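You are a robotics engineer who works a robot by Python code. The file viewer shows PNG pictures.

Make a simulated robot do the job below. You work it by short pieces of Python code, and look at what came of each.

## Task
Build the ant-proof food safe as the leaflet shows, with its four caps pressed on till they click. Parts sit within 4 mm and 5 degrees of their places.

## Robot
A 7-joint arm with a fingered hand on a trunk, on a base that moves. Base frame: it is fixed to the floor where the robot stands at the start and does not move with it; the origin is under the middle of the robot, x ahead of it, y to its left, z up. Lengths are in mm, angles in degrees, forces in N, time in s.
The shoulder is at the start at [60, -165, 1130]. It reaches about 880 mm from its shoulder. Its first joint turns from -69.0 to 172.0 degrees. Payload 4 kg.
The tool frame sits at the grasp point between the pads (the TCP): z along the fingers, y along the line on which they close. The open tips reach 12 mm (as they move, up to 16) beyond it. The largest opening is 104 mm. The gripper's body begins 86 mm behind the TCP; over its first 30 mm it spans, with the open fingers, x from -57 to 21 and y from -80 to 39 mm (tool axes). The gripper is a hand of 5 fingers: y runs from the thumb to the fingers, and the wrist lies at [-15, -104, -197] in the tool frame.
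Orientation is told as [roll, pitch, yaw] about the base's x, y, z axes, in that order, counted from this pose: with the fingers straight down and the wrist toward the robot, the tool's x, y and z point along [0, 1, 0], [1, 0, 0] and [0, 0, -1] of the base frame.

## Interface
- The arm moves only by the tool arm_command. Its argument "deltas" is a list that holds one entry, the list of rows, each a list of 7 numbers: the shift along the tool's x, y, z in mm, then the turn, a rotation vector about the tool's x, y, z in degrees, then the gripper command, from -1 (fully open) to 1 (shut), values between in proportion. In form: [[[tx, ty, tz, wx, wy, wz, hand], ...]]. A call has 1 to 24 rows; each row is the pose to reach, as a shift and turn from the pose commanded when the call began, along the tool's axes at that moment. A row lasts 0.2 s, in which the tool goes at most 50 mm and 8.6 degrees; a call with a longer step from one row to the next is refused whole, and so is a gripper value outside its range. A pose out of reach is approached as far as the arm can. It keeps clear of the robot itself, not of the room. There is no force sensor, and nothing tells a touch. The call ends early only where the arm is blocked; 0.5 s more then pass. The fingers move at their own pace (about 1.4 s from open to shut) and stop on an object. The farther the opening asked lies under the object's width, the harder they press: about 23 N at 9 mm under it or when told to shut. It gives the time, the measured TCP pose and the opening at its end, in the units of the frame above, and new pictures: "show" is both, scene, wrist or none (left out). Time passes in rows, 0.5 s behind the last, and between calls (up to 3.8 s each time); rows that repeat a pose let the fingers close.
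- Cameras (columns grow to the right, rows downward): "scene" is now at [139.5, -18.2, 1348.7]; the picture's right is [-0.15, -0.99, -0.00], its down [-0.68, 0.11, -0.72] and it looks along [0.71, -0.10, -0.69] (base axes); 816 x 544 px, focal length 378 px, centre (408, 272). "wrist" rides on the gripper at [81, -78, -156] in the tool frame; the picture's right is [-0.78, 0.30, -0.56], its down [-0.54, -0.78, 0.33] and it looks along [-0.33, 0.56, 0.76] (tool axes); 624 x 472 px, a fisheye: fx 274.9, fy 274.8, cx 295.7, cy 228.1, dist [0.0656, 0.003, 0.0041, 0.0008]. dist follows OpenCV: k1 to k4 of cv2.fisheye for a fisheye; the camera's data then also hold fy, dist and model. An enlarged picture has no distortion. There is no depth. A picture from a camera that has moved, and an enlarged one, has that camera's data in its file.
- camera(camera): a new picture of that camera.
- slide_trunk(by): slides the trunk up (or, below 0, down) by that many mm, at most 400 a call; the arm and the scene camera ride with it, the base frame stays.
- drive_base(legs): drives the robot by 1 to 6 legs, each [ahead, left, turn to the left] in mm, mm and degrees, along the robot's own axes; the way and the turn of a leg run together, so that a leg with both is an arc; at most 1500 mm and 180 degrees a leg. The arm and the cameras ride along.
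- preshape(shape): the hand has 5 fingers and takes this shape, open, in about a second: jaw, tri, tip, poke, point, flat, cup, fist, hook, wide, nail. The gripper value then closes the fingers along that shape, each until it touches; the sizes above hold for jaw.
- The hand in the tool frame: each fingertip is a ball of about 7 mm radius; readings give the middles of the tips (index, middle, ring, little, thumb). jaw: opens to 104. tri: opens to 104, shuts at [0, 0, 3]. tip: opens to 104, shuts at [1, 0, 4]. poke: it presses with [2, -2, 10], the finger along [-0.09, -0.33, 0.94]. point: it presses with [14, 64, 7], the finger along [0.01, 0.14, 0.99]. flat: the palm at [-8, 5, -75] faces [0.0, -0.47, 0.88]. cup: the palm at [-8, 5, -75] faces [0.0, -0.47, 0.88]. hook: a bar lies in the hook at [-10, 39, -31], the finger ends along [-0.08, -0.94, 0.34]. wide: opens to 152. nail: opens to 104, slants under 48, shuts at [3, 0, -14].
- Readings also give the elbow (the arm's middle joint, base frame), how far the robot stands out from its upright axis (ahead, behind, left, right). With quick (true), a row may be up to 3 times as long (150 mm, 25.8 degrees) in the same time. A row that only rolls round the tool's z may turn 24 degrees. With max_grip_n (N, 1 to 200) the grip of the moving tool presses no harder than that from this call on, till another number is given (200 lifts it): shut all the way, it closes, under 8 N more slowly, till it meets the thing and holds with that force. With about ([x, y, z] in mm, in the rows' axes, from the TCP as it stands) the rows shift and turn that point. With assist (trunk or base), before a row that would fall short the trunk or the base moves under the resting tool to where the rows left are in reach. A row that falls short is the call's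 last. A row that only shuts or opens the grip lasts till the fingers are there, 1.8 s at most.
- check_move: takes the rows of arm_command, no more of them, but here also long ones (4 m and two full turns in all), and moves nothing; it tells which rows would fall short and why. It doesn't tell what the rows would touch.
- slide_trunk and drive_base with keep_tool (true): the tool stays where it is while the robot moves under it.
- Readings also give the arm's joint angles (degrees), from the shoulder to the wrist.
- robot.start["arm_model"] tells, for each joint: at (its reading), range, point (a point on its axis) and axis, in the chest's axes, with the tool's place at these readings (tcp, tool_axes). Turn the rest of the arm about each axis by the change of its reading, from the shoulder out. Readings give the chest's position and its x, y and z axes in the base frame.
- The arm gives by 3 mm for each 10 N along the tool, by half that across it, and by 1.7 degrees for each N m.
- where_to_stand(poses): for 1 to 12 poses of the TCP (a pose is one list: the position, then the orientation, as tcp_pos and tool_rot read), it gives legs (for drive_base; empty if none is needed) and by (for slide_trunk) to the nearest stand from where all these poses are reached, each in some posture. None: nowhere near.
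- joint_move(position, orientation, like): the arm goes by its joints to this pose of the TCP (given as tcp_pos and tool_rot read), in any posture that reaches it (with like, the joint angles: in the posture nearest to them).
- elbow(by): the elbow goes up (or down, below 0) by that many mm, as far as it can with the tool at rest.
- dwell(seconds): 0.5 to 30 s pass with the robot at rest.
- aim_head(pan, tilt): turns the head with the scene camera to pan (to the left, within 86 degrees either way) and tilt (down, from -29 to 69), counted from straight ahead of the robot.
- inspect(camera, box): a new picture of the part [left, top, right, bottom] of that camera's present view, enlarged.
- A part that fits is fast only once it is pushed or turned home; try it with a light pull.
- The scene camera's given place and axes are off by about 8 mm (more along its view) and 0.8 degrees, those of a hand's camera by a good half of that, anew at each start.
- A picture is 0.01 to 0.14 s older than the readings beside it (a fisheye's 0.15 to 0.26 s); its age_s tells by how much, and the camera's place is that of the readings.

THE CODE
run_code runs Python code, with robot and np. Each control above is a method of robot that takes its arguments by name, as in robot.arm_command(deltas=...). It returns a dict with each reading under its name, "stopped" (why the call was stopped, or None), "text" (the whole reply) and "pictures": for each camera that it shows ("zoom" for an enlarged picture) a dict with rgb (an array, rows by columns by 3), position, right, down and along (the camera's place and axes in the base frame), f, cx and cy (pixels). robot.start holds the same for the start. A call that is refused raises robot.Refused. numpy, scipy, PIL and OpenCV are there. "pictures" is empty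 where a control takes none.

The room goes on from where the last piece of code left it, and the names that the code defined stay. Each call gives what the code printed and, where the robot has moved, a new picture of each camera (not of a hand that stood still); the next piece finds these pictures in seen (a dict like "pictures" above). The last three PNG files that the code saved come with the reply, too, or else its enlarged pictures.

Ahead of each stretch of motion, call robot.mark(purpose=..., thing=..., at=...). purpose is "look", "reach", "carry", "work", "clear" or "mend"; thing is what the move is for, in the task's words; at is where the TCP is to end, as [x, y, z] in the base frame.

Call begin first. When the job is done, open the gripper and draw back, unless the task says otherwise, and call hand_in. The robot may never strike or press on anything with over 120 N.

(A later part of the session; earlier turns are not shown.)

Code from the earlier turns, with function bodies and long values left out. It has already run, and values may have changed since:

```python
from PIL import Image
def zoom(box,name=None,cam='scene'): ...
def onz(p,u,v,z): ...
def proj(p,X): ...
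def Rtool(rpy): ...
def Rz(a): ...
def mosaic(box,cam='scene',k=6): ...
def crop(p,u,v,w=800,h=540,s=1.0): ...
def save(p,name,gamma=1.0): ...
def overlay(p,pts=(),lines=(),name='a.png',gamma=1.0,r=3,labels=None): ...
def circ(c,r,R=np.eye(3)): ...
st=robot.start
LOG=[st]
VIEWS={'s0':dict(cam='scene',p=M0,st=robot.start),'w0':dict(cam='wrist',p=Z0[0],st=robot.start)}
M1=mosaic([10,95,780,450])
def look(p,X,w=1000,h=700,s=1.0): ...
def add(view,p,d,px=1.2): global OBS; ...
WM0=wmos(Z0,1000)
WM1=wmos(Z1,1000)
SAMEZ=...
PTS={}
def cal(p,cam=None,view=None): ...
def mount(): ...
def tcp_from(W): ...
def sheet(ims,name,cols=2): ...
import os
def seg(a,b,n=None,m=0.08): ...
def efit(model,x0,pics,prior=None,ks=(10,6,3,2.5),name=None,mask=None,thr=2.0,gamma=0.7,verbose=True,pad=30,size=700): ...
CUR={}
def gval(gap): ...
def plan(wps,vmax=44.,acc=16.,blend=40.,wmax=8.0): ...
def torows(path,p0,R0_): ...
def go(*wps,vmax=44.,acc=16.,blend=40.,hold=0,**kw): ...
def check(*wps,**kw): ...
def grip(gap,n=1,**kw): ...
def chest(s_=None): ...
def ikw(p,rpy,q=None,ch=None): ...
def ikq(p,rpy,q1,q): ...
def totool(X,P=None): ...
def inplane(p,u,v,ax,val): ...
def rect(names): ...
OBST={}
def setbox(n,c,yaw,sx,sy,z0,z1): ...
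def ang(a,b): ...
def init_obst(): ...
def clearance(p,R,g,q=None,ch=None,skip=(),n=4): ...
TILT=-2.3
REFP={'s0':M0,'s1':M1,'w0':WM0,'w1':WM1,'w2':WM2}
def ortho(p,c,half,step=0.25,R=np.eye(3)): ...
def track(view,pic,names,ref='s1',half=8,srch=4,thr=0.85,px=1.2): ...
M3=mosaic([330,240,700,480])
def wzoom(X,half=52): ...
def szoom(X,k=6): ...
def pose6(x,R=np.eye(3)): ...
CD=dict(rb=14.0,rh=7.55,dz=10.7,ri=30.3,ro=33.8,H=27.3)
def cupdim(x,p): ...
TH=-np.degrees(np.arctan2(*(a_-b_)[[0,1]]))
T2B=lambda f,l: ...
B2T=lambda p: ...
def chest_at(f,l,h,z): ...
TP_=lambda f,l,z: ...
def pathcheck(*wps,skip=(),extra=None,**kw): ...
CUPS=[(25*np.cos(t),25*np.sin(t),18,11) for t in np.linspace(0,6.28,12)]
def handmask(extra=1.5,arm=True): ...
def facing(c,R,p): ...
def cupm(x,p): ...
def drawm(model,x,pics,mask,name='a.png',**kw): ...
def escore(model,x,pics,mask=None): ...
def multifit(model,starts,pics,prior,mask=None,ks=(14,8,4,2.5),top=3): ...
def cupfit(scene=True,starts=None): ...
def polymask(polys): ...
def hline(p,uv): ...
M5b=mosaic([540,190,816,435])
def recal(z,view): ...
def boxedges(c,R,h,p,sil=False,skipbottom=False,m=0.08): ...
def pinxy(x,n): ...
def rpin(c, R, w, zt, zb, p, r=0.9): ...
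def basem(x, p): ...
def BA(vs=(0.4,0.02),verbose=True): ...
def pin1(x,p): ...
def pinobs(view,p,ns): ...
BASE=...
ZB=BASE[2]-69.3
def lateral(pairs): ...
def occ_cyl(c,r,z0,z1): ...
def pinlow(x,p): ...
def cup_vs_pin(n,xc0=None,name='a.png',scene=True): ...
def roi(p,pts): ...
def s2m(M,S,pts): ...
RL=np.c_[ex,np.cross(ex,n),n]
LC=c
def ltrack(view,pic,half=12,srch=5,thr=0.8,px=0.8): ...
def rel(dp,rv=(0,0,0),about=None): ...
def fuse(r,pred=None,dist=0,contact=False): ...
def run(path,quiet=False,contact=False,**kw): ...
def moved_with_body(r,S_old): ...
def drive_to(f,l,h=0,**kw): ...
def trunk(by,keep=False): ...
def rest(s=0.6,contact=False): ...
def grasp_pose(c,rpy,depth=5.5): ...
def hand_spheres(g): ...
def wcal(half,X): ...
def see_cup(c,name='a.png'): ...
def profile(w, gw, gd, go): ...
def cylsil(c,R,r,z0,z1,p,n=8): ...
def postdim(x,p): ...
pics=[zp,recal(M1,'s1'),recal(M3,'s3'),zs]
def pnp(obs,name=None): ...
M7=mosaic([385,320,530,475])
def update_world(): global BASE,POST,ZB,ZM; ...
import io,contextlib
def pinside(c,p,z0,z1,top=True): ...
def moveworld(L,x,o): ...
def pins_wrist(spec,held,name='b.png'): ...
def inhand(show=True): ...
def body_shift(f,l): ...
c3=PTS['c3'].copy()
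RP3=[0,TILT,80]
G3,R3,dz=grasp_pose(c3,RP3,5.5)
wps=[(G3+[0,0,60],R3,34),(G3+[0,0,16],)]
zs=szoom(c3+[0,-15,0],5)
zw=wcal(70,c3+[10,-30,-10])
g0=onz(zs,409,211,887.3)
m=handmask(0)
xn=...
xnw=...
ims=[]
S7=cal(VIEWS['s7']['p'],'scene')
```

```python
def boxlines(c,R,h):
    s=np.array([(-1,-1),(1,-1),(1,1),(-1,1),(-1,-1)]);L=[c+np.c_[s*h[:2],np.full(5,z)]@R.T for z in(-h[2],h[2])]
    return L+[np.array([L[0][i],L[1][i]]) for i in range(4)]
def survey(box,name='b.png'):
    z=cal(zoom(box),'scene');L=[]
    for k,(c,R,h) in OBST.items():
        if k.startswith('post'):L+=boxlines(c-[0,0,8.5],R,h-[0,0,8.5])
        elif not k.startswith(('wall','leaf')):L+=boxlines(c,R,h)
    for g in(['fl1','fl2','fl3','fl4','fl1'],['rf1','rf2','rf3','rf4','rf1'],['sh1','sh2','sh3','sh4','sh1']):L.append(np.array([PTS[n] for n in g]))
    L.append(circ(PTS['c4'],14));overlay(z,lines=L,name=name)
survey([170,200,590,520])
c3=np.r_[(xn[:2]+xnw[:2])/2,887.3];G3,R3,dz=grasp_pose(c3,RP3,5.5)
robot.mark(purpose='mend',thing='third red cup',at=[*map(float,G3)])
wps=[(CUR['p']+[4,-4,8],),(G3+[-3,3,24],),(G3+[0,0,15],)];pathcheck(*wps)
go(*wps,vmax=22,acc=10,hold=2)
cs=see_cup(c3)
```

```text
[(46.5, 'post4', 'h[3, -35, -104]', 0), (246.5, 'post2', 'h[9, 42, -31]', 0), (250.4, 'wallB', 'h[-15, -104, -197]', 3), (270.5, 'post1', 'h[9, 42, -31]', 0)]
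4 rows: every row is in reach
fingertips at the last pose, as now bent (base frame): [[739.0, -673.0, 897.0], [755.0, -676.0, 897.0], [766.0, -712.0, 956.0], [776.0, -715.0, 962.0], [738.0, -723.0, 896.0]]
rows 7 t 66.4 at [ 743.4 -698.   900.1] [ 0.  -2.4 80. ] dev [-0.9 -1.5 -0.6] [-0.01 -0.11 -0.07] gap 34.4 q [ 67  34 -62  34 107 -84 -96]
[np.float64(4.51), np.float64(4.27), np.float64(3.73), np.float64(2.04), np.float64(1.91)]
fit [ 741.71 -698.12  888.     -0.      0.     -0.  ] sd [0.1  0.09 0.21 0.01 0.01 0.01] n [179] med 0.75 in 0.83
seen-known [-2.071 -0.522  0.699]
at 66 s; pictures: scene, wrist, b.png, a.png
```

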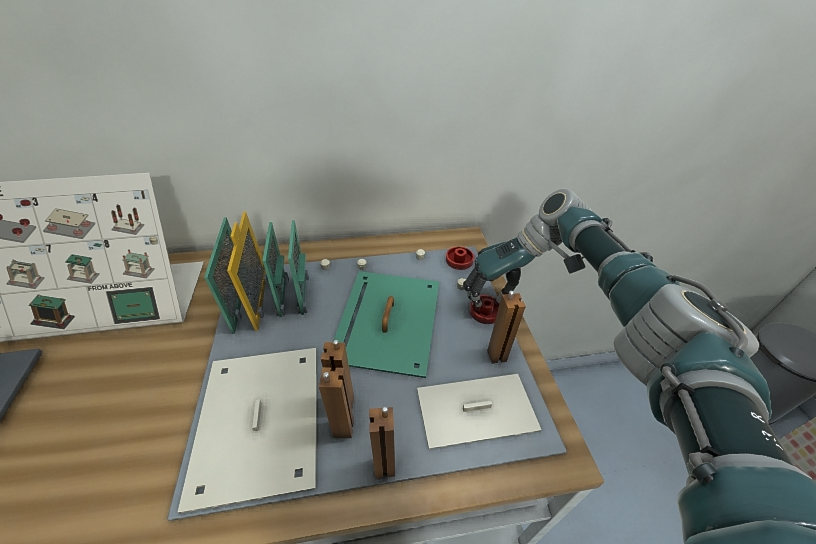

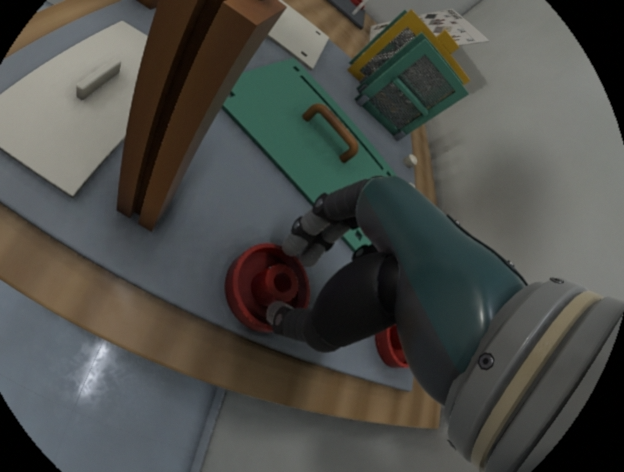

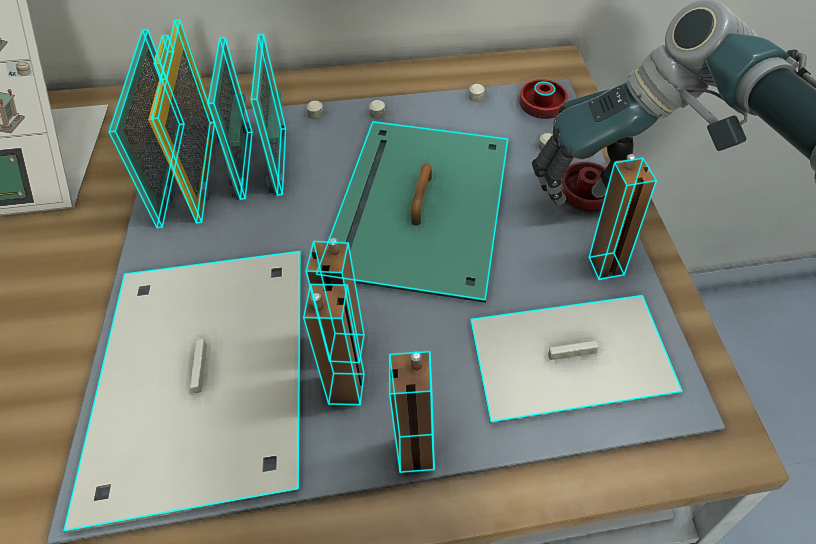

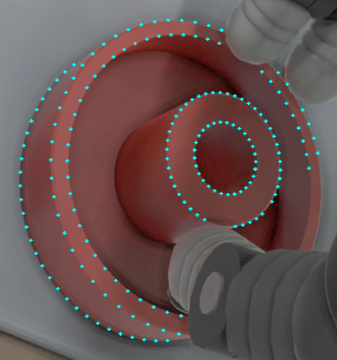

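```python
def addview(k,names,extra=None):
    t,Rm=mount();R=CUR['R']@Rm;o=CUR['p']+CUR['R']@t
    VIEWS['w'+k]=dict(cam='wrist',p=dict(CUR['W'],position=o,right=R[:,0],down=R[:,1],along=R[:,2]),st=st)
    for grp in names:
        z=wzoom(np.mean([PTS[n] for n in grp],0),48);z=dict(z,cal=False,position=o,right=R[:,0],down=R[:,1],along=R[:,2]);track('w'+k,z,grp,ref=['s3','s1'],half=9,srch=5,thr=0.8)
VIEWS['s8']=dict(cam='scene',p=CUR['S'],st=st)
addview('8',[['rh1','rf1'],['rh4','rf4','rh3'],['sh2'],['sh3'],['fh1','fl1']])
M8=mosaic([330,245,560,460]);track('s8',M8,SAMEZ[1]+SAMEZ[2]+['c4'],ref=['s3','s1'])
zs=szoom(c3,6);xs=efit(cupm,xn,[zs],prior=[4,4,.3,.01,.01,.01],ks=(6,4,2.5));zw=wcal(56,c3-[0,0,10])
add('s8',zs,{'c3n':proj(zs,xs[:3])},px=0.8);add('w8',zw,{'c3n':proj(zw,cs)},px=1.0);SAMEZ[3].append('c3n')
BA(vs=(0.7,0.05));save(zw,'a.png',0.6)
```

```text
w8 {}
w8 {}
w8 {}
w8 {}
w8 {}
s8 {'c4': (np.float64(-0.6), np.float64(-0.3))}
fit [ 744.11 -696.49  887.34    0.      0.      0.  ] sd [0.25 0.19 0.3  0.01 0.01 0.01] n [192] med 0.55 in 0.93
scene [ 1.102  1.084 -3.352  0.421  0.746 -0.531] +- [0.774 0.678 0.869 0.048 0.051 0.047]
wrist [-0.062 -0.225  1.661  0.038  0.146 -0.697] +- [0.482 0.579 0.862 0.049 0.047 0.05 ]
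rms 0.4317934288979504
bad [('w1', 'n3', [-2.5, 0.5])]
view d {'s0': [0.19, 0.0, 0.11], 's1': [0.2, 0.04, 0.09], 's2': [-0.26, -0.2, -0.26], 's3': [0.2, 0.12, 0.1], 's5': [-0.22, -0.08, 0.03], 's7': [0.03, 0.12, 0.02], 's8': [-0.2, 0.02, -0.06], 'w0': [1.32, -0.39, 0.17], 'w1': [-0.21, 0.16, -0.16], 'w2': [0.07, 0.36, -0.59], 'w4': [0.07, -0.2, -0.02], 'w5': [0.5, 1.73, 0.34], 'w7': [-1.18, -1.76, -0.43], 'w8': [0.63, 0.22, 0.43]}
at 66 s; pictures: a.png
```

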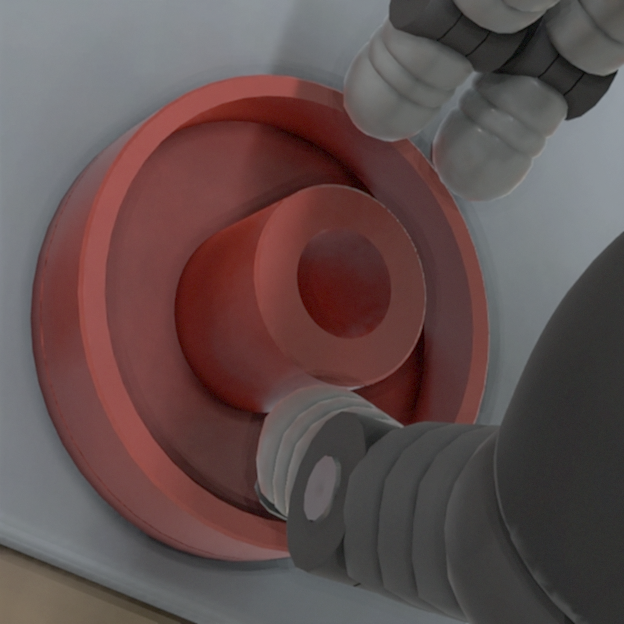

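```python
REFP['s3']=M3;update_world()
with contextlib.redirect_stdout(io.StringIO()):POST=init_obst()
cs=see_cup(c3);c3=np.r_[0.6*cs[:2]+0.4*PTS['c3n'][:2],887.2];G3,R3,dz=grasp_pose(c3,RP3,5.5)
robot.mark(purpose='reach',thing='third red cup',at=[*map(float,G3)])
go((G3,R3,34),vmax=10,acc=6)
grip(0,max_grip_n=15,contact=True);print(st['fingertips'])
INH=R3.T@(c3-G3);x=inhand()
```

```text
[np.float64(4.52), np.float64(4.52), np.float64(4.51), np.float64(3.92), np.float64(1.97)]
fit [ 742.36 -697.74  887.66   -0.      0.     -0.  ] sd [0.1  0.09 0.22 0.01 0.01 0.01] n [175] med 0.7 in 0.84
seen-known [-1.421 -0.145  0.363]
rows 3 t 67.4 at [ 742.6 -697.6  885.2] [ 0.1 -2.4 80. ] dev [-1.  -1.5 -0.1] [0.17 0.17 0.07] gap 34.2 q [ 66  33 -62  32 107 -83 -98]
rows 1 t 68.6 at [ 742.6 -697.6  885.2] [ 0.1 -2.4 80. ] dev [-1.2 -1.3 -0.1] [ 0.07  0.11 -0.02] gap 21.7 q [ 66  34 -62  32 107 -83 -98]
[[8.9, 15.6, 4.5], [-9.1, 18.0, 3.6], [-24.6, -7.3, -55.8], [-35.9, -7.9, -61.7], [-0.8, -20.6, 2.5]]
[np.float64(4.29), np.float64(4.29), np.float64(3.41), np.float64(3.4), np.float64(3.18), np.float64(2.88), np.float64(2.27)]
fit [ 743.09 -700.8   887.05   -0.2     0.52    0.  ] sd [0.12 0.11 0.25 0.25 0.24 0.01] n [136] med 0.62 in 0.81
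in tool [-1.695 -1.028 -2.37 ]
at 69 s; pictures: scene, wrist, a.png
```

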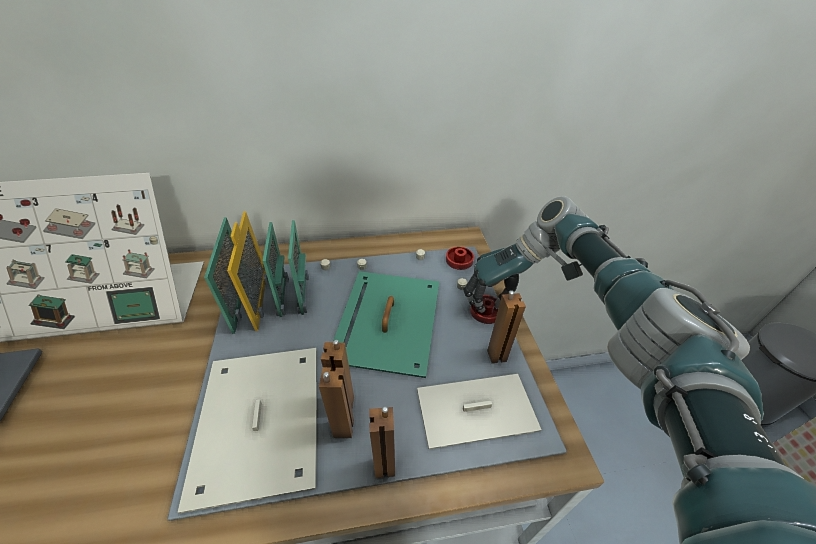

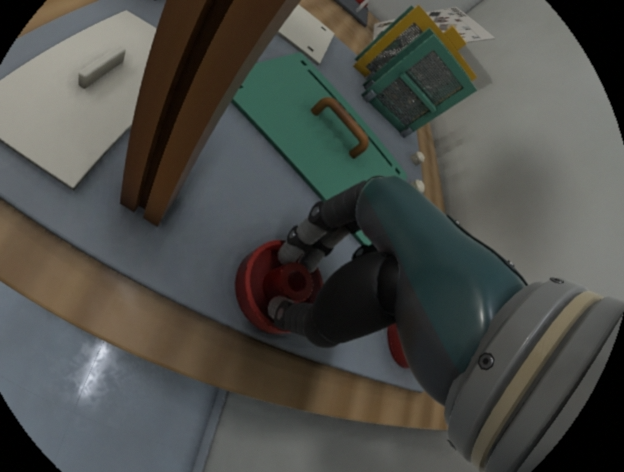

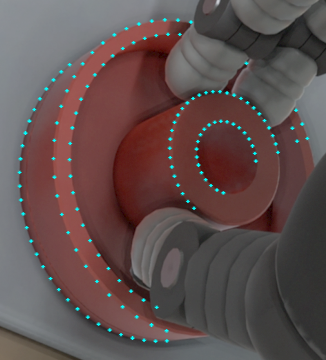

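```python
INH=totool(x[:3],tcp_from(CUR['W']))
def hover_over(n,h=26,rpy=(0,TILT,-7)):
    R=Rtool(rpy);return np.r_[pinxy(BASE,n),BASE[2]+h+CD['H']]-R@INH,R
H,RH=hover_over('BR')
wps=[(G3+[0,0,40],None,None,25),(G3+[0,25,215],[0,TILT,72]),(H+[-12,0,0]+body_shift(187,125)+[0,0,1098-H[2]],RH)]
pathcheck(*wps,extra=CUPS)
robot.mark(purpose='carry',thing='third red cup',at=[*map(float,H)])
go(*wps,vmax=48,acc=20)
drive_to(189,117)
go((H,RH),vmax=30,hold=4)
dxy,tilt,xw=cup_vs_pin('BR')
```

```text
[(45.9, 'door', 'held', 18), (58.4, 'post4', 'held', 4), (64.9, 'back', 'held', 18), (69.2, 'side2', 'held', 14)]
19 rows: every row is in reach
fingertips at the last pose, as now bent (base frame): [[788.0, -216.0, 1093.0], [789.0, -235.0, 1093.0], [759.0, -247.0, 1152.0], [756.0, -258.0, 1158.0], [751.0, -221.0, 1092.0]]
rows 18 t 73.0 at [ 770.3 -221.3 1096.1] [-0.4 -2.6 -7. ] dev [-1.3  2.9 -1.9] [-0.4  -0.28 -0.06] gap 19.4 q [ 91  -5 -85  73  50 -86  77]
t 76.0 base [193.7 121.1] -0.9 tcp [ 833.1  211.1 1096.8] [801.7 309.8] [-0.29 -2.58 -7.66] gap 19.4 None
rows 10 t 78.9 at [839.7 224.4 986.6] [-0.2 -2.5 -7.1] dev [-0.3  0.3 -0.2] [-0.36 -0.17 -0.12] gap 19.4 q [ 81  -7 -92  67  43 -77  80]
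[np.float64(4.46), np.float64(4.45), np.float64(4.45)]
fit [838.4  221.83 989.16   0.03   0.04   0.  ] sd [0.12 0.13 0.27 0.26 0.28 0.01] n [138] med 0.8 in 0.78
fit [838.9 223.2] sd [0.17 0.24] n [19] med 0.37 in 0.74
[np.float64(4.21), np.float64(4.2), np.float64(4.1)]
fit [837.57 219.71 989.37  -0.58   0.19   0.  ] sd [0.59 0.21 0.61 0.42 0.33 0.01] n [196] med 0.68 in 0.82
fit [838.76 222.69] sd [0.43 0.16] n [44] med 0.24 in 0.98
  n [0.79 0.61] lat 1.24 along -0.77
  n [-0.31  0.95] lat 2.59 along 2.15
shift [-0.404  2.621] tilt [-0.175  0.092] cup bottom above pin top 26.1 in tool [-2.676 -0.844 -2.535]
at 79 s; pictures: scene, wrist, a.png
```

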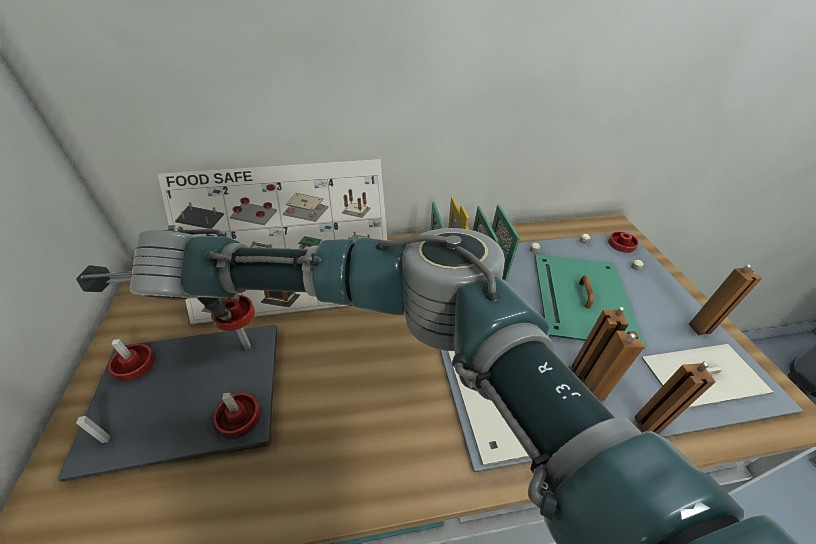

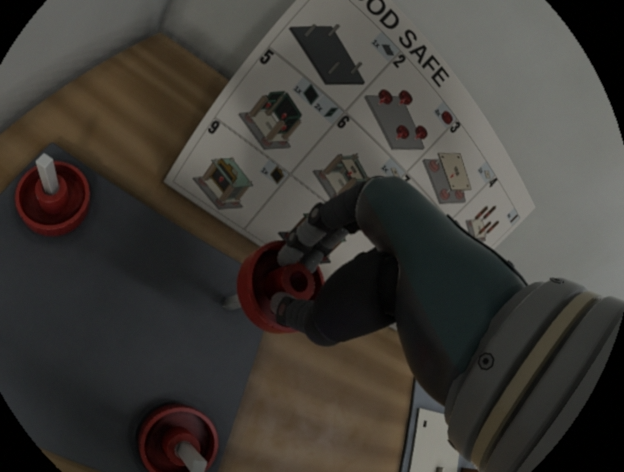

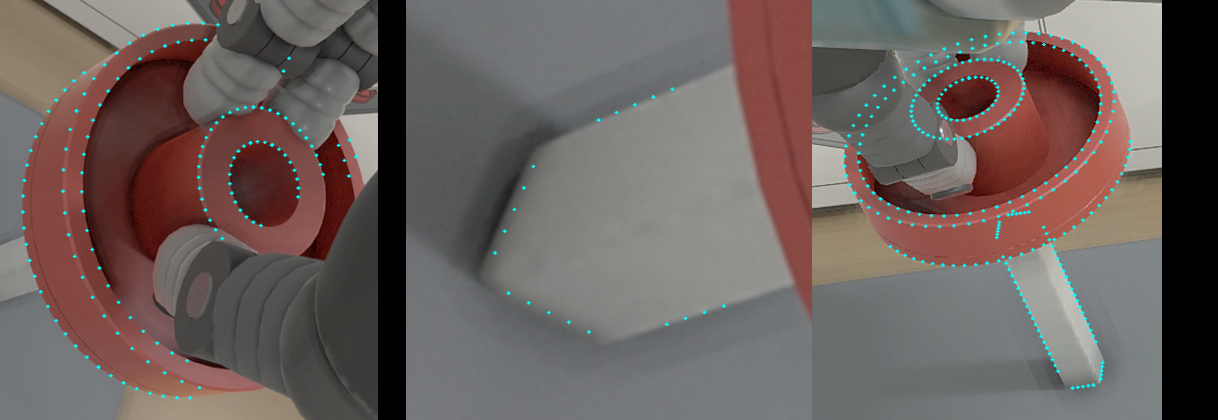

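```python
def insert_cup(n,dxy,tilt,xw,thing):
    global INH
    INH=totool(xw[:3],tcp_from(CUR['W']));I0=INH.copy();h=xw[2]-CD['H']-BASE[2];bot=xw[:3]-[0,0,CD['H']]
    p1,R1=rel([*dxy,0],[-tilt[0],-tilt[1],0],bot)
    robot.mark(purpose='carry',thing=thing,at=[*map(float,pinxy(BASE,n)),float(ZB+25)])
    go((p1-[0,0,h-10],R1,None,12),(p1-[0,0,h+8],None,None,5),acc=6,blend=4,contact=True)
    x=inhand();e=totool(x[:3],tcp_from(CUR['W']))-I0
    assert np.linalg.norm(e)<1.5 and np.abs(x[3:5]).max()<2.5 and CUR['dev'][2]<2.5,'caught'
    go(rel([0,0,ZB+CD['H']-x[2]-0.3]),vmax=20,acc=9,contact=True)
    x=inhand();print('top',x[2],'want',ZB+CD['H']);return x
x=insert_cup('BR',dxy,tilt,xw,'third red cup')
```

```text
rows 7 t 80.6 at [839.2 226.9 952.6] [-0.1 -2.5 -7.1] dev [ 0.9 -0.5 -1. ] [ 0.27 -0.02 -0.  ] gap 19.7 q [ 78  -8 -93  65  40 -74  81]
[np.float64(4.39), np.float64(4.39), np.float64(4.39), np.float64(4.39), np.float64(4.36), np.float64(4.15), np.float64(3.19)]
fit [839.42 223.63 954.49   1.    -0.07   0.  ] sd [0.11 0.12 0.26 0.25 0.27 0.01] n [138] med 0.67 in 0.77
in tool [-2.932 -0.317 -2.819]
rows 6 t 82.1 at [839.2 226.9 891.6] [-0.1 -2.5 -7.1] dev [-0.9 -0.7  0.7] [ 0.26 -0.07 -0.04] gap 19.6 q [ 71  -9 -94  60  34 -70  81]
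[np.float64(4.15), np.float64(4.15), np.float64(4.15), np.float64(4.15), np.float64(4.14), np.float64(4.13), np.float64(2.52)]
fit [837.06 223.05 894.27  -0.62  -0.53   0.  ] sd [0.15 0.16 0.37 0.31 0.3  0.01] n [116] med 0.55 in 0.78
in tool [-2.802 -0.583 -2.408]
top 894.2695114638608 want 893.7912832239057
at 82 s; pictures: scene, wrist, a.png
```

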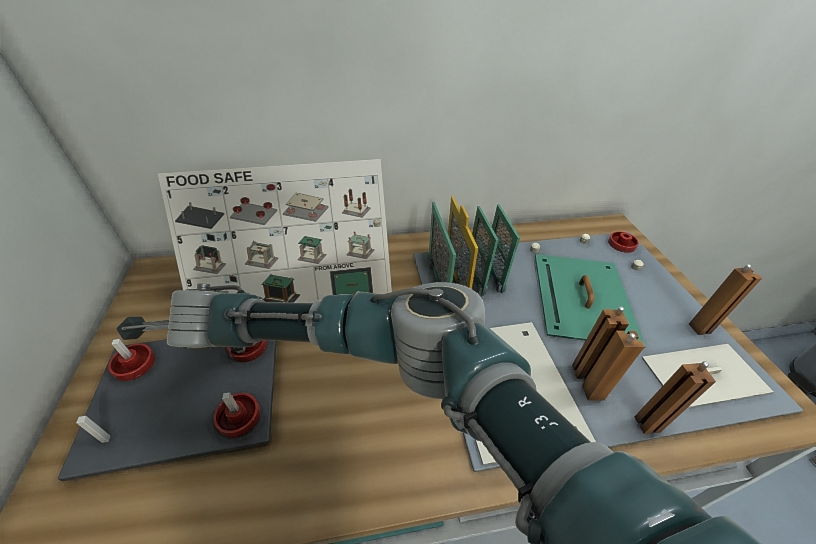

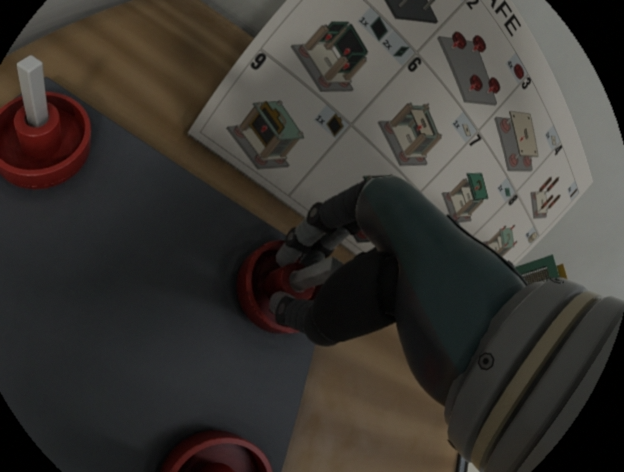

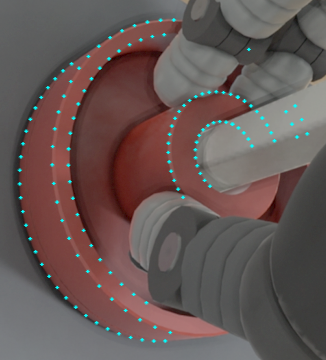

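```python
robot.mark(purpose='clear',thing='third red cup',at=[float(CUR['p'][0]),float(CUR['p'][1]),975])
grip(34,contact=True)
c4=PTS['c4'].copy();RP4=[0,-3.5,-7];G4,R4,dz=grasp_pose(c4,RP4,5.5)
wps=[(CUR['p']+[0,0,85],None,None,30),(TP_(830,130,1080),),(G4+[-40,5,215]+body_shift(220,-400),R4)]
pathcheck(*wps,blend=30);print(ikw(G4,R4,[70,20,-90,40,50,-70,40],chest_at(220,-400,0,1259)))
robot.mark(purpose='reach',thing='fourth red cup',at=[*map(float,G4)])
go(*wps,blend=30,vmax=48,acc=20)
drive_to(218,-396)
zs=szoom(c4);x=efit(cupm,[*c4,0,0,0],[zs],prior=[4,4,.3,.01,.01,.01],name='a.png',size=300);print(c4)
wps=[(G4+[-2,0,60],R4,34),(G4+[0,0,18],)];pathcheck(*wps)
```

```text
rows 1 t 83.6 at [839.2 226.9 891.6] [-0.1 -2.5 -7.1] dev [-1.5  0.   0. ] [ 0.26  0.01 -0.08] gap 34.6 q [ 71  -9 -94  60  34 -70  82]
[(-9.0, 'leaflet', 'h[9, 38, -52]', 10), (57.1, 'tab', 'h[-9, 23, 4]', 15), (70.2, 'back', 'h[0, -24, 3]', 15), (73.9, 'door', 'h[-9, 23, 4]', 15)]
16 rows: every row is in reach
fingertips at the last pose, as now bent (base frame): [[936.0, -174.0, 1095.0], [935.0, -190.0, 1096.0], [898.0, -203.0, 1155.0], [896.0, -214.0, 1160.0], [888.0, -177.0, 1093.0]]
(array([ 61.753,  22.613, -58.754,  44.5  ,  43.858, -45.834,  22.985]), np.float64(0.0020996532592182145), np.float64(0.0005768078902505217), array([ 346.818, -276.331, -141.358]))
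rows 15 t 87.8 at [ 911.1 -180.4 1098.2] [ 0.2 -3.2 -7.1] dev [ 0.  -2.2 -1.3] [ 0.21  0.28 -0.1 ] gap 36.6 q [ 86  36 -76  72  60 -66  37]
t 92.0 base [ 216.9 -409.2] 0.0 tcp [ 878.  -689.1 1098. ] [ 954.5 -578.5] [ 0.19 -3.2  -5.93] gap 36.6 None
fit [ 913.63 -704.57  886.81   -0.     -0.     -0.  ] sd [0.32 0.15 0.29 0.01 0.01 0.01] n [228] med 0.49 in 1.0
[ 914.212 -704.123  886.76 ]
[(88.6, 'wallB', 'h[-9, 52, -33]', 7), (102.6, 'post4', 'h[-15, -104, -197]', 7), (262.9, 'side2', 'h[84, -84, -164]', 7), (279.5, 'post2', 'h[84, -84, -164]', 7)]
8 rows: every row is in reach
fingertips at the last pose, as now bent (base frame): [[940.0, -698.0, 900.0], [937.0, -715.0, 901.0], [901.0, -727.0, 958.0], [898.0, -738.0, 964.0], [890.0, -701.0, 898.0]]
at 92 s; pictures: scene, wrist, a.png
```

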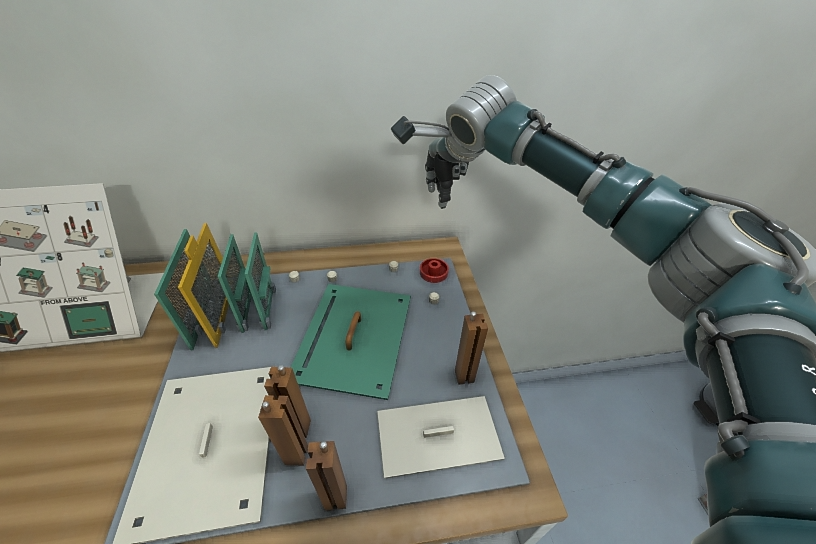

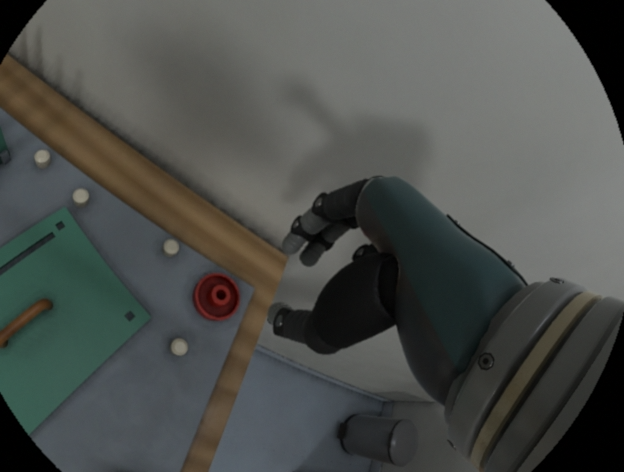

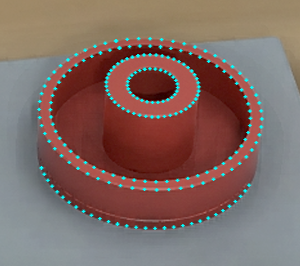

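```python
OBST['leaflet']=(LC+RL[:,0]*5+RL[:,1]*20-RL[:,2]*3,RL,np.array([215,160,4.]))
setbox('leaffoot',T2B(1000,235),TH,200,430,856,862)
VIEWS['s9']=dict(cam='scene',p=CUR['S'],st=st);M9=mosaic([150,215,510,405]);track('s9',M9,SAMEZ[1]+['c4','fh1','fl1','sh2'],ref=['s3','s1'])
print(os.listdir('.')[:3]);save(crop(M9,1150,350,1100,420,1.0),'b.png',0.8)
robot.mark(purpose='reach',thing='fourth red cup',at=[*map(float,G4)])
go(*wps,vmax=34,hold=2);print(st['elbow'],clearance(CUR['p'],CUR['R'],33,st['joint angles'],n=3))
cs=see_cup(c4)
```

```text
s9 {'rf3': (np.float64(-1.5), np.float64(-2.3)), 'rh1': (np.float64(-0.1), np.float64(-0.4)), 'rh2': (np.float64(-0.8), np.float64(-0.3)), 'rh3': (np.float64(-0.6), np.float64(-0.3)), 'rh4': (np.float64(-0.6), np.float64(-0.1)), 'c4': (np.float64(-0.5), np.float64(-0.3)), 'fh1': (np.float64(-0.5), np.float64(-0.5)), 'fl1': (np.float64(-1.1), np.float64(-0.3)), 'sh2': (np.float64(-0.8), np.float64(-0.1))}
['now.json', '.link', 'leaflet.png']
rows 10 t 94.3 at [ 914.6 -703.2  901.8] [ 0.3 -3.6 -7.1] dev [ 0.2  1.3 -0.8] [ 0.3  -0.16 -0.08] gap 36.6 q [ 70  26 -78  49  53 -43  33]
[485.0, -765.1, 1155.2] [(56.3, 'post4', 'fore6'), (88.9, 'wallB', 'h[-9, 52, -33]'), (262.5, 'side2', 'h[84, -84, -164]')]
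[np.float64(4.83), np.float64(4.83), np.float64(4.83), np.float64(4.13), np.float64(2.2)]
fit [ 912.89 -703.62  887.27    0.      0.      0.  ] sd [0.1  0.1  0.22 0.01 0.01 0.01] n [176] med 0.74 in 0.82
seen-known [-1.318  0.508  0.506]
at 94 s; pictures: scene, wrist, b.png, a.png
```

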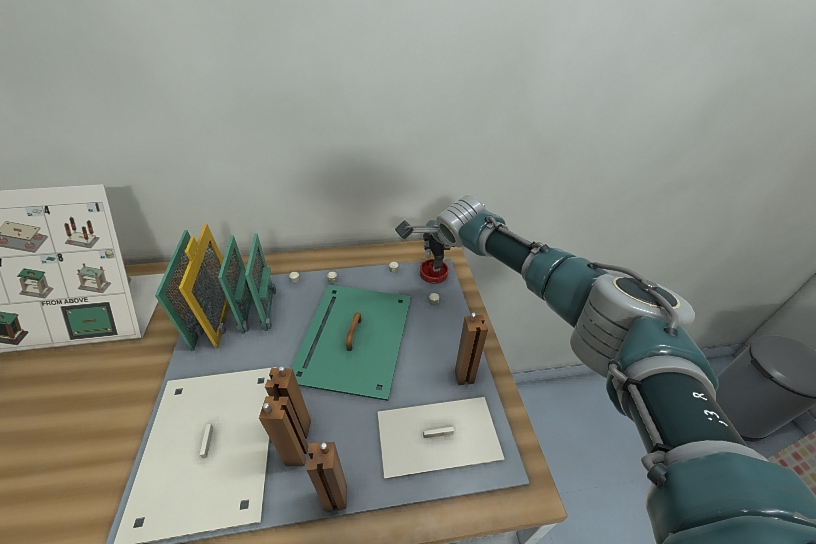

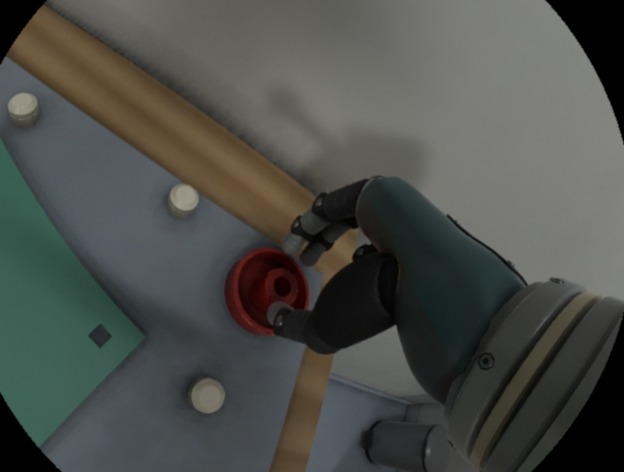

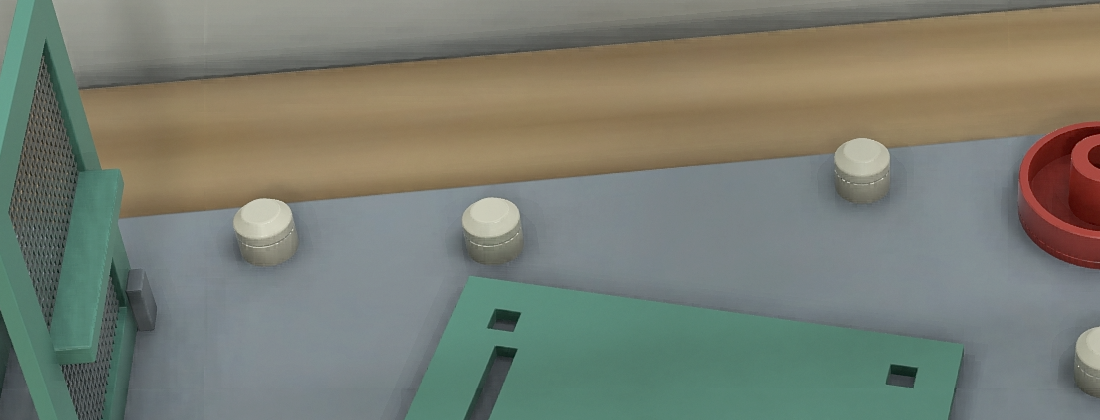

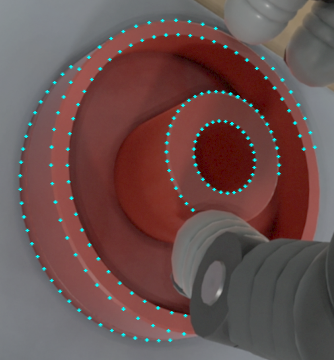

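```python
ZCAP=[wcal(40,onz(cal(CUR['W'],'wrist'),u,v,870)) for u,v in((207,395),(183,200))]
c4=np.r_[0.6*cs[:2]+0.4*c4[:2],887.0];G4,R4,dz=grasp_pose(c4,RP4,5.5)
go((G4,R4,34),vmax=10,acc=6)
grip(0,max_grip_n=15,contact=True);print(st['fingertips'])
INH=R4.T@(c4-G4);x=inhand();INH=totool(x[:3],tcp_from(CUR['W']))
assert np.abs(x[3:5]).max()<4
H,RH=hover_over('FL',rpy=RP4)
def safe(*wps,lim=6,skip=(),extra=None,**kw):
    path=plan(wps,**kw);best=[]
    for i,(p,R,g) in enumerate(path):
        best+=[(*r,i) for r in clearance(p,R,max(g,20),skip=skip,n=2)]
        if extra is not None:
            E=np.array(extra,float);Cn=p+E[:,:3]@R.T
            for k,(c,Rb,h) in OBST.items():
                if k not in skip:best.append((round(float((np.linalg.norm(np.maximum(np.abs((Cn-c)@Rb)-h,0),axis=1)-E[:,3]).min()),1),k,'held',i))
    b=min(best);n=len(path)
    if n>24:path=[path[i] for i in np.linspace(0,n-1,24).round().astype(int)]
    r=robot.check_move(deltas=[torows(path,CUR['p'],CUR['R'])])['text'].split('\n')[0];print('closest',b,'|',n,'rows',r[:200])
    assert b[0]>lim and 'every row' in r,'not safe'
def sgo(*wps,lim=6,skip=(),extra=None,vmax=48,acc=20,blend=40,**kw):
    safe(*wps,lim=lim,skip=skip,extra=extra,vmax=vmax,acc=acc,blend=blend);return go(*wps,vmax=vmax,acc=acc,blend=blend,**kw)
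robot.mark(purpose='carry',thing='fourth red cup',at=[*map(float,H)])
sgo((G4+[-5,0,45],None,None,25),(G4+[-40,40,215],),(H+body_shift(75,300)+[0,0,1098-H[2]],RH),extra=CUPS)
drive_to(75,292)
sgo((H,RH),vmax=30,acc=16,hold=4)
dxy,tilt,xw=cup_vs_pin('FL')
```

```text
rows 4 t 95.5 at [ 914.2 -704.4  884.7] [-0.1 -3.5 -7.1] dev [ 1.1 -1.2  0.1] [-0.22  0.1  -0.13] gap 36.6 q [ 68  25 -78  46  53 -42  32]
rows 1 t 97.0 at [ 914.2 -704.4  884.7] [-0.1 -3.5 -7.1] dev [ 0.5 -0.1 -0.2] [-0.09  0.05 -0.06] gap 21.8 q [ 68  25 -78  46  53 -42  32]
[[7.7, 14.5, 3.7], [-9.2, 17.2, 2.8], [-24.4, -7.6, -60.5], [-36.5, -7.1, -67.1], [-0.5, -18.4, 3.7]]
[np.float64(4.59), np.float64(4.59), np.float64(4.59), np.float64(4.58), np.float64(4.06), np.float64(3.86), np.float64(2.88)]
fit [ 913.98 -705.19  886.58    0.54    0.3    -0.  ] sd [0.11 0.12 0.24 0.25 0.25 0.01] n [151] med 0.69 in 0.77
in tool [-0.765 -0.66  -2.567]
closest (58.1, 'door', 'held', 15) | 16 rows every row is in reach
rows 16 t 100.8 at [ 774.1 -285.3 1099.3] [-0.2 -3.5 -7.1] dev [-0.8  0.2  1.4] [-0.25  0.01 -0.13] gap 20.9 q [ 89  -6 -84  75  48 -89  79]
t 104.8 base [ 74.5 287.7] 0.3 tcp [ 715.2  422.8 1098.5] [659.2 505.7] [-0.37 -3.51 -7.14] gap 20.2 None
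closest (19.7, 'wallL', 'h[84, -84, -164]', 5) | 6 rows every row is in reach
rows 10 t 106.9 at [719.8 435.8 987.1] [ 0.2 -3.4 -7.1] dev [0.9 0.  0.9] [ 0.26  0.07 -0.15] gap 20.2 q [ 80  -8 -92  70  41 -80  84]
[np.float64(4.31), np.float64(4.21), np.float64(4.2)]
fit [719.38 434.66 989.33  -0.43   0.62   0.  ] sd [0.13 0.14 0.28 0.3  0.28 0.01] n [134] med 0.78 in 0.75
fit [718.57 435.74] sd [0.15 0.23] n [20] med 0.33 in 0.75
[np.float64(3.72), np.float64(3.71), np.float64(3.62)]
fit [718.81 433.44 989.82  -2.05   0.14  -0.  ] sd [0.58 0.25 0.63 0.4  0.36 0.01] n [173] med 0.76 in 0.88
fit [718.23 435.16] sd [0.37 0.16] n [45] med 0.14 in 0.98
  n [0.78 0.63] lat 0.26 along -1.34
  n [-0.37  0.93] lat 2.30 along 0.33
shift [-1.172  2.171] tilt [-0.973  0.459] cup bottom above pin top 26.2 in tool [-1.17  -0.176 -2.236]
at 107 s; pictures: scene, wrist, a.png
```

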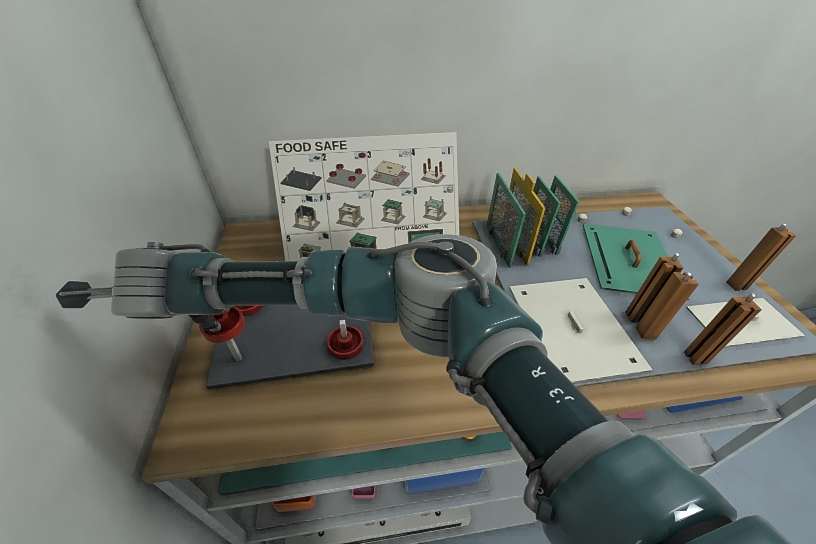

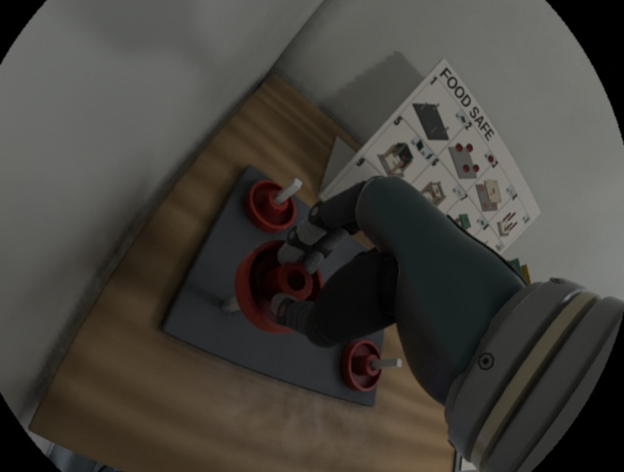

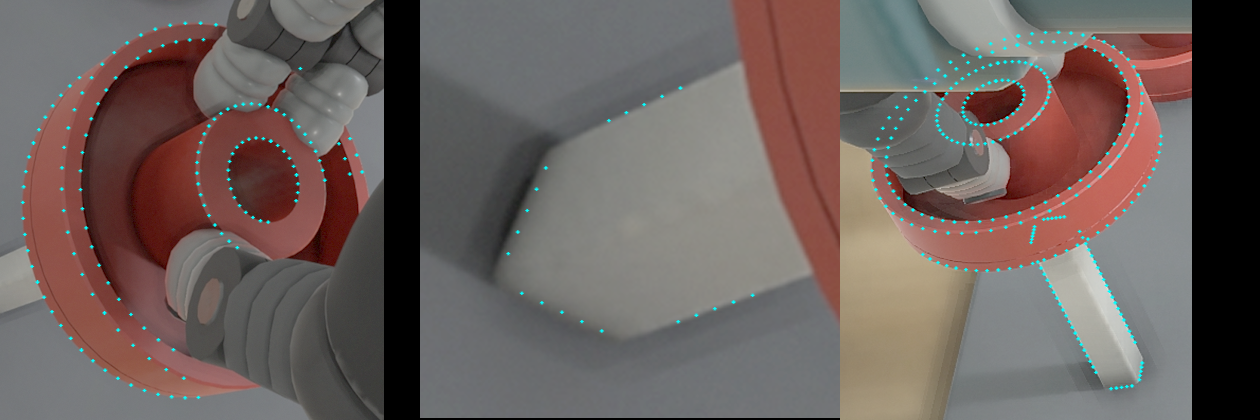

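```python
x=insert_cup('FL',dxy,tilt,xw,'fourth red cup')
FC=np.mean([PTS['fh%d'%i] for i in(1,2,3,4)],0);fy=(ang('fh4','fh1')+ang('fh3','fh2'))/2;print(FC,fy,B2T(FC))
def sq(c,R,hx,hy,n=None,m=0.12):
    P=c+np.array([(-hx,-hy,0),(hx,-hy,0),(hx,hy,0),(-hx,hy,0),(-hx,-hy,0)])@R.T;return [seg(P[i],P[i+1],n,m) for i in range(4)]
def floordim(x,p):
    c=np.array(x[:3]);R=Rz(x[3]);L=sq(c,R,x[4],x[5],20)
    for a in(-1,1):
        for b in(-1,1):L+=sq(c+R@[100*a,70*b,0],R,x[6],x[6],5,0.2)
    return L
pics=[recal(M1,'s1'),recal(M3,'s3'),recal(M7,'s7'),recal(WM1,'w1')]
xf=efit(floordim,[*FC,fy,125,95,6],pics,ks=(6,4,2.5))
def ridge(x,p):
    return boxedges(np.r_[x[:2],xf[2]+x[4]/2],Rz(xf[3]),np.array([x[2],x[3],x[4]/2]),p,m=0.2)
xr=efit(ridge,[*xf[:2],23,5,14],pics+[recal(WM0,'w0')],ks=(10,6,4,2.5),name='a.png',size=380,pad=25)
```

```text
rows 7 t 108.6 at [718.5 437.5 952.9] [ 1.2 -3.8 -7.2] dev [-0.5 -0.5 -0.2] [-0.24  0.21 -0.01] gap 20.2 q [ 76  -8 -92  69  36 -78  85]
[np.float64(4.11), np.float64(4.09), np.float64(4.08), np.float64(4.08), np.float64(4.04), np.float64(4.0), np.float64(3.07)]
fit [717.7  435.58 954.55   3.31   1.38   0.  ] sd [0.13 0.13 0.27 0.32 0.28 0.01] n [139] med 0.83 in 0.72
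in tool [-1.511  0.367 -2.011]
Traceback (most recent call last):
  File "code74", line 2, in <module>
    x=insert_cup('FL',dxy,tilt,xw,'fourth red cup')
  File "code70", line 9, in insert_cup
    assert np.linalg.norm(e)<1.5 and np.abs(x[3:5]).max()<2.5 and CUR['dev'][2]<2.5,'caught'
           ^^^^^^^^^^^^^^^^^^^^^^^^^^^^^^^^^^^^^^^^^^^^^^^^^^^^^^^^^^^^^^^^^^^^^^^^
AssertionError: caught
at 109 s; pictures: scene, wrist, a.png
```

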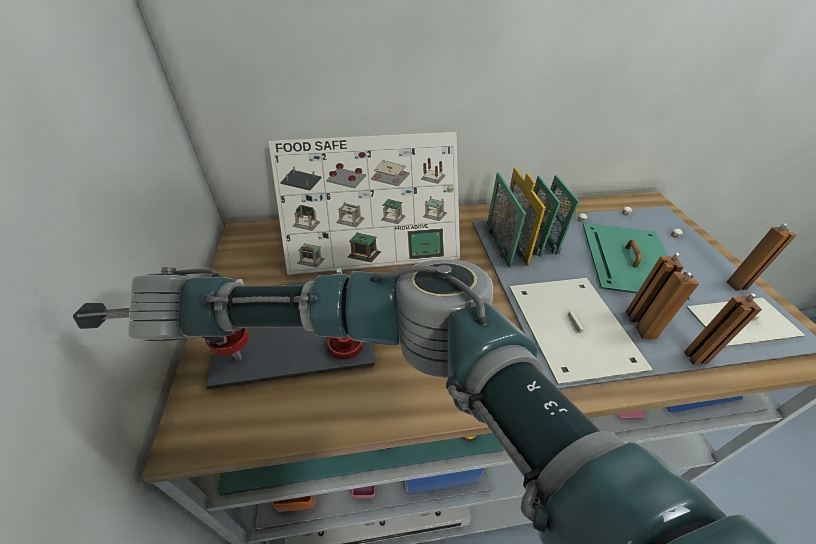

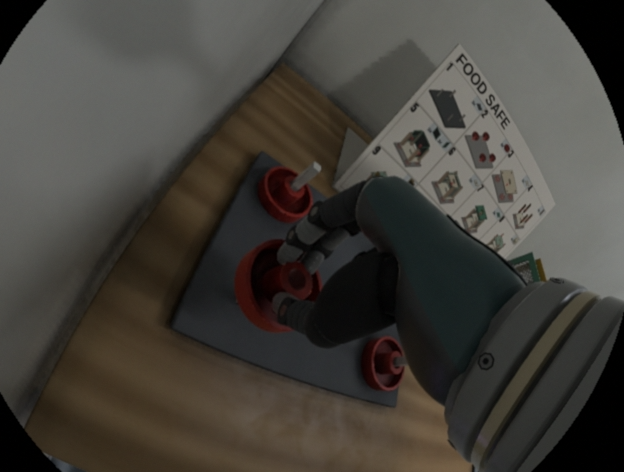

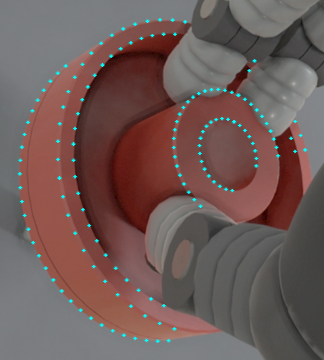

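```python
go(rel([-0.5,1.1,-8]),rel([-0.5,1.1,ZB+CD['H']-954.55-0.3]),vmax=18,acc=7,blend=4,contact=True)
x=inhand();print('top',x[2],'want',ZB+CD['H'])
FC=np.mean([PTS['fh%d'%i] for i in(1,2,3,4)],0);fy=(ang('fh4','fh1')+ang('fh3','fh2'))/2;print(FC,fy,B2T(FC))
def sq(c,R,hx,hy,n=None,m=0.12):
    P=c+np.array([(-hx,-hy,0),(hx,-hy,0),(hx,hy,0),(-hx,hy,0),(-hx,-hy,0)])@R.T;return [seg(P[i],P[i+1],n,m) for i in range(4)]
def floordim(x,p):
    c=np.array(x[:3]);R=Rz(x[3]);L=sq(c,R,x[4],x[5],20)
    for a in(-1,1):
        for b in(-1,1):L+=sq(c+R@[100*a,70*b,0],R,x[6],x[6],5,0.2)
    return L
pics=[recal(M1,'s1'),recal(M3,'s3'),recal(M7,'s7'),recal(WM1,'w1')]
xf=efit(floordim,[*FC,fy,125,95,6],pics,ks=(6,4,2.5))
def ridge(x,p):
    return boxedges(np.r_[x[:2],xf[2]+x[4]/2],Rz(xf[3]),np.array([x[2],x[3],x[4]/2]),p,m=0.2)
xr=efit(ridge,[*xf[:2],23,5,14],pics+[recal(WM0,'w0')],ks=(10,6,4,2.5),name='b.png',size=380,pad=25)
```

```text
rows 6 t 110.1 at [718.  438.6 891.8] [ 1.2 -3.8 -7.2] dev [-0.1 -0.9  0.5] [-0.15 -0.1   0.06] gap 20.1 q [ 69 -10 -93  64  29 -74  85]
[np.float64(4.02), np.float64(4.01), np.float64(4.0), np.float64(4.0), np.float64(3.74), np.float64(3.74), np.float64(3.53)]
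fit [718.11 436.44 894.56   1.89   1.25  -0.  ] sd [0.13 0.13 0.31 0.28 0.27 0.01] n [122] med 0.57 in 0.8
in tool [-1.657  0.363 -1.864]
top 894.5580831672474 want 893.7912832239057
[ 630.34  -230.508  864.536] -6.329582172538284 [ 653.486 -153.031]
fit [ 630.43 -230.34  864.78   -6.31  124.86   94.89    5.87] sd [0.06 0.03 0.1  0.02 0.06 0.05 0.04] n [160, 160, 160, 149] med 0.24 in 1.0
Traceback (most recent call last):
  File "code75", line 16, in <module>
    xr=efit(ridge,[*xf[:2],23,5,14],pics+[recal(WM0,'w0')],ks=(10,6,4,2.5),name='b.png',size=380,pad=25)
  File "code21", line 39, in efit
    sol=least_squares(lambda x:np.r_[f(x)*np.sqrt(w)/2,(x-x00)/prior],x,x_scale='jac',max_nfev=8);x=sol.x
  File "code21", line 39, in <lambda>
    sol=least_squares(lambda x:np.r_[f(x)*np.sqrt(w)/2,(x-x00)/prior],x,x_scale='jac',max_nfev=8);x=sol.x
                                     ~^^^
  File "code21", line 34, in f
    out=[((proj(p,np.concatenate(model(x,p)))-m)*N).sum(1)[ok] for p,(m,N,ok) in zip(pics,ms)]
           ~~~~~~~~~~~~~~~~~~~~~~~~~~~~~~~~~~^~
ValueError: operands could not be broadcast together with shapes (72,2) (69,2)
at 110 s; pictures: scene, wrist, a.png
```

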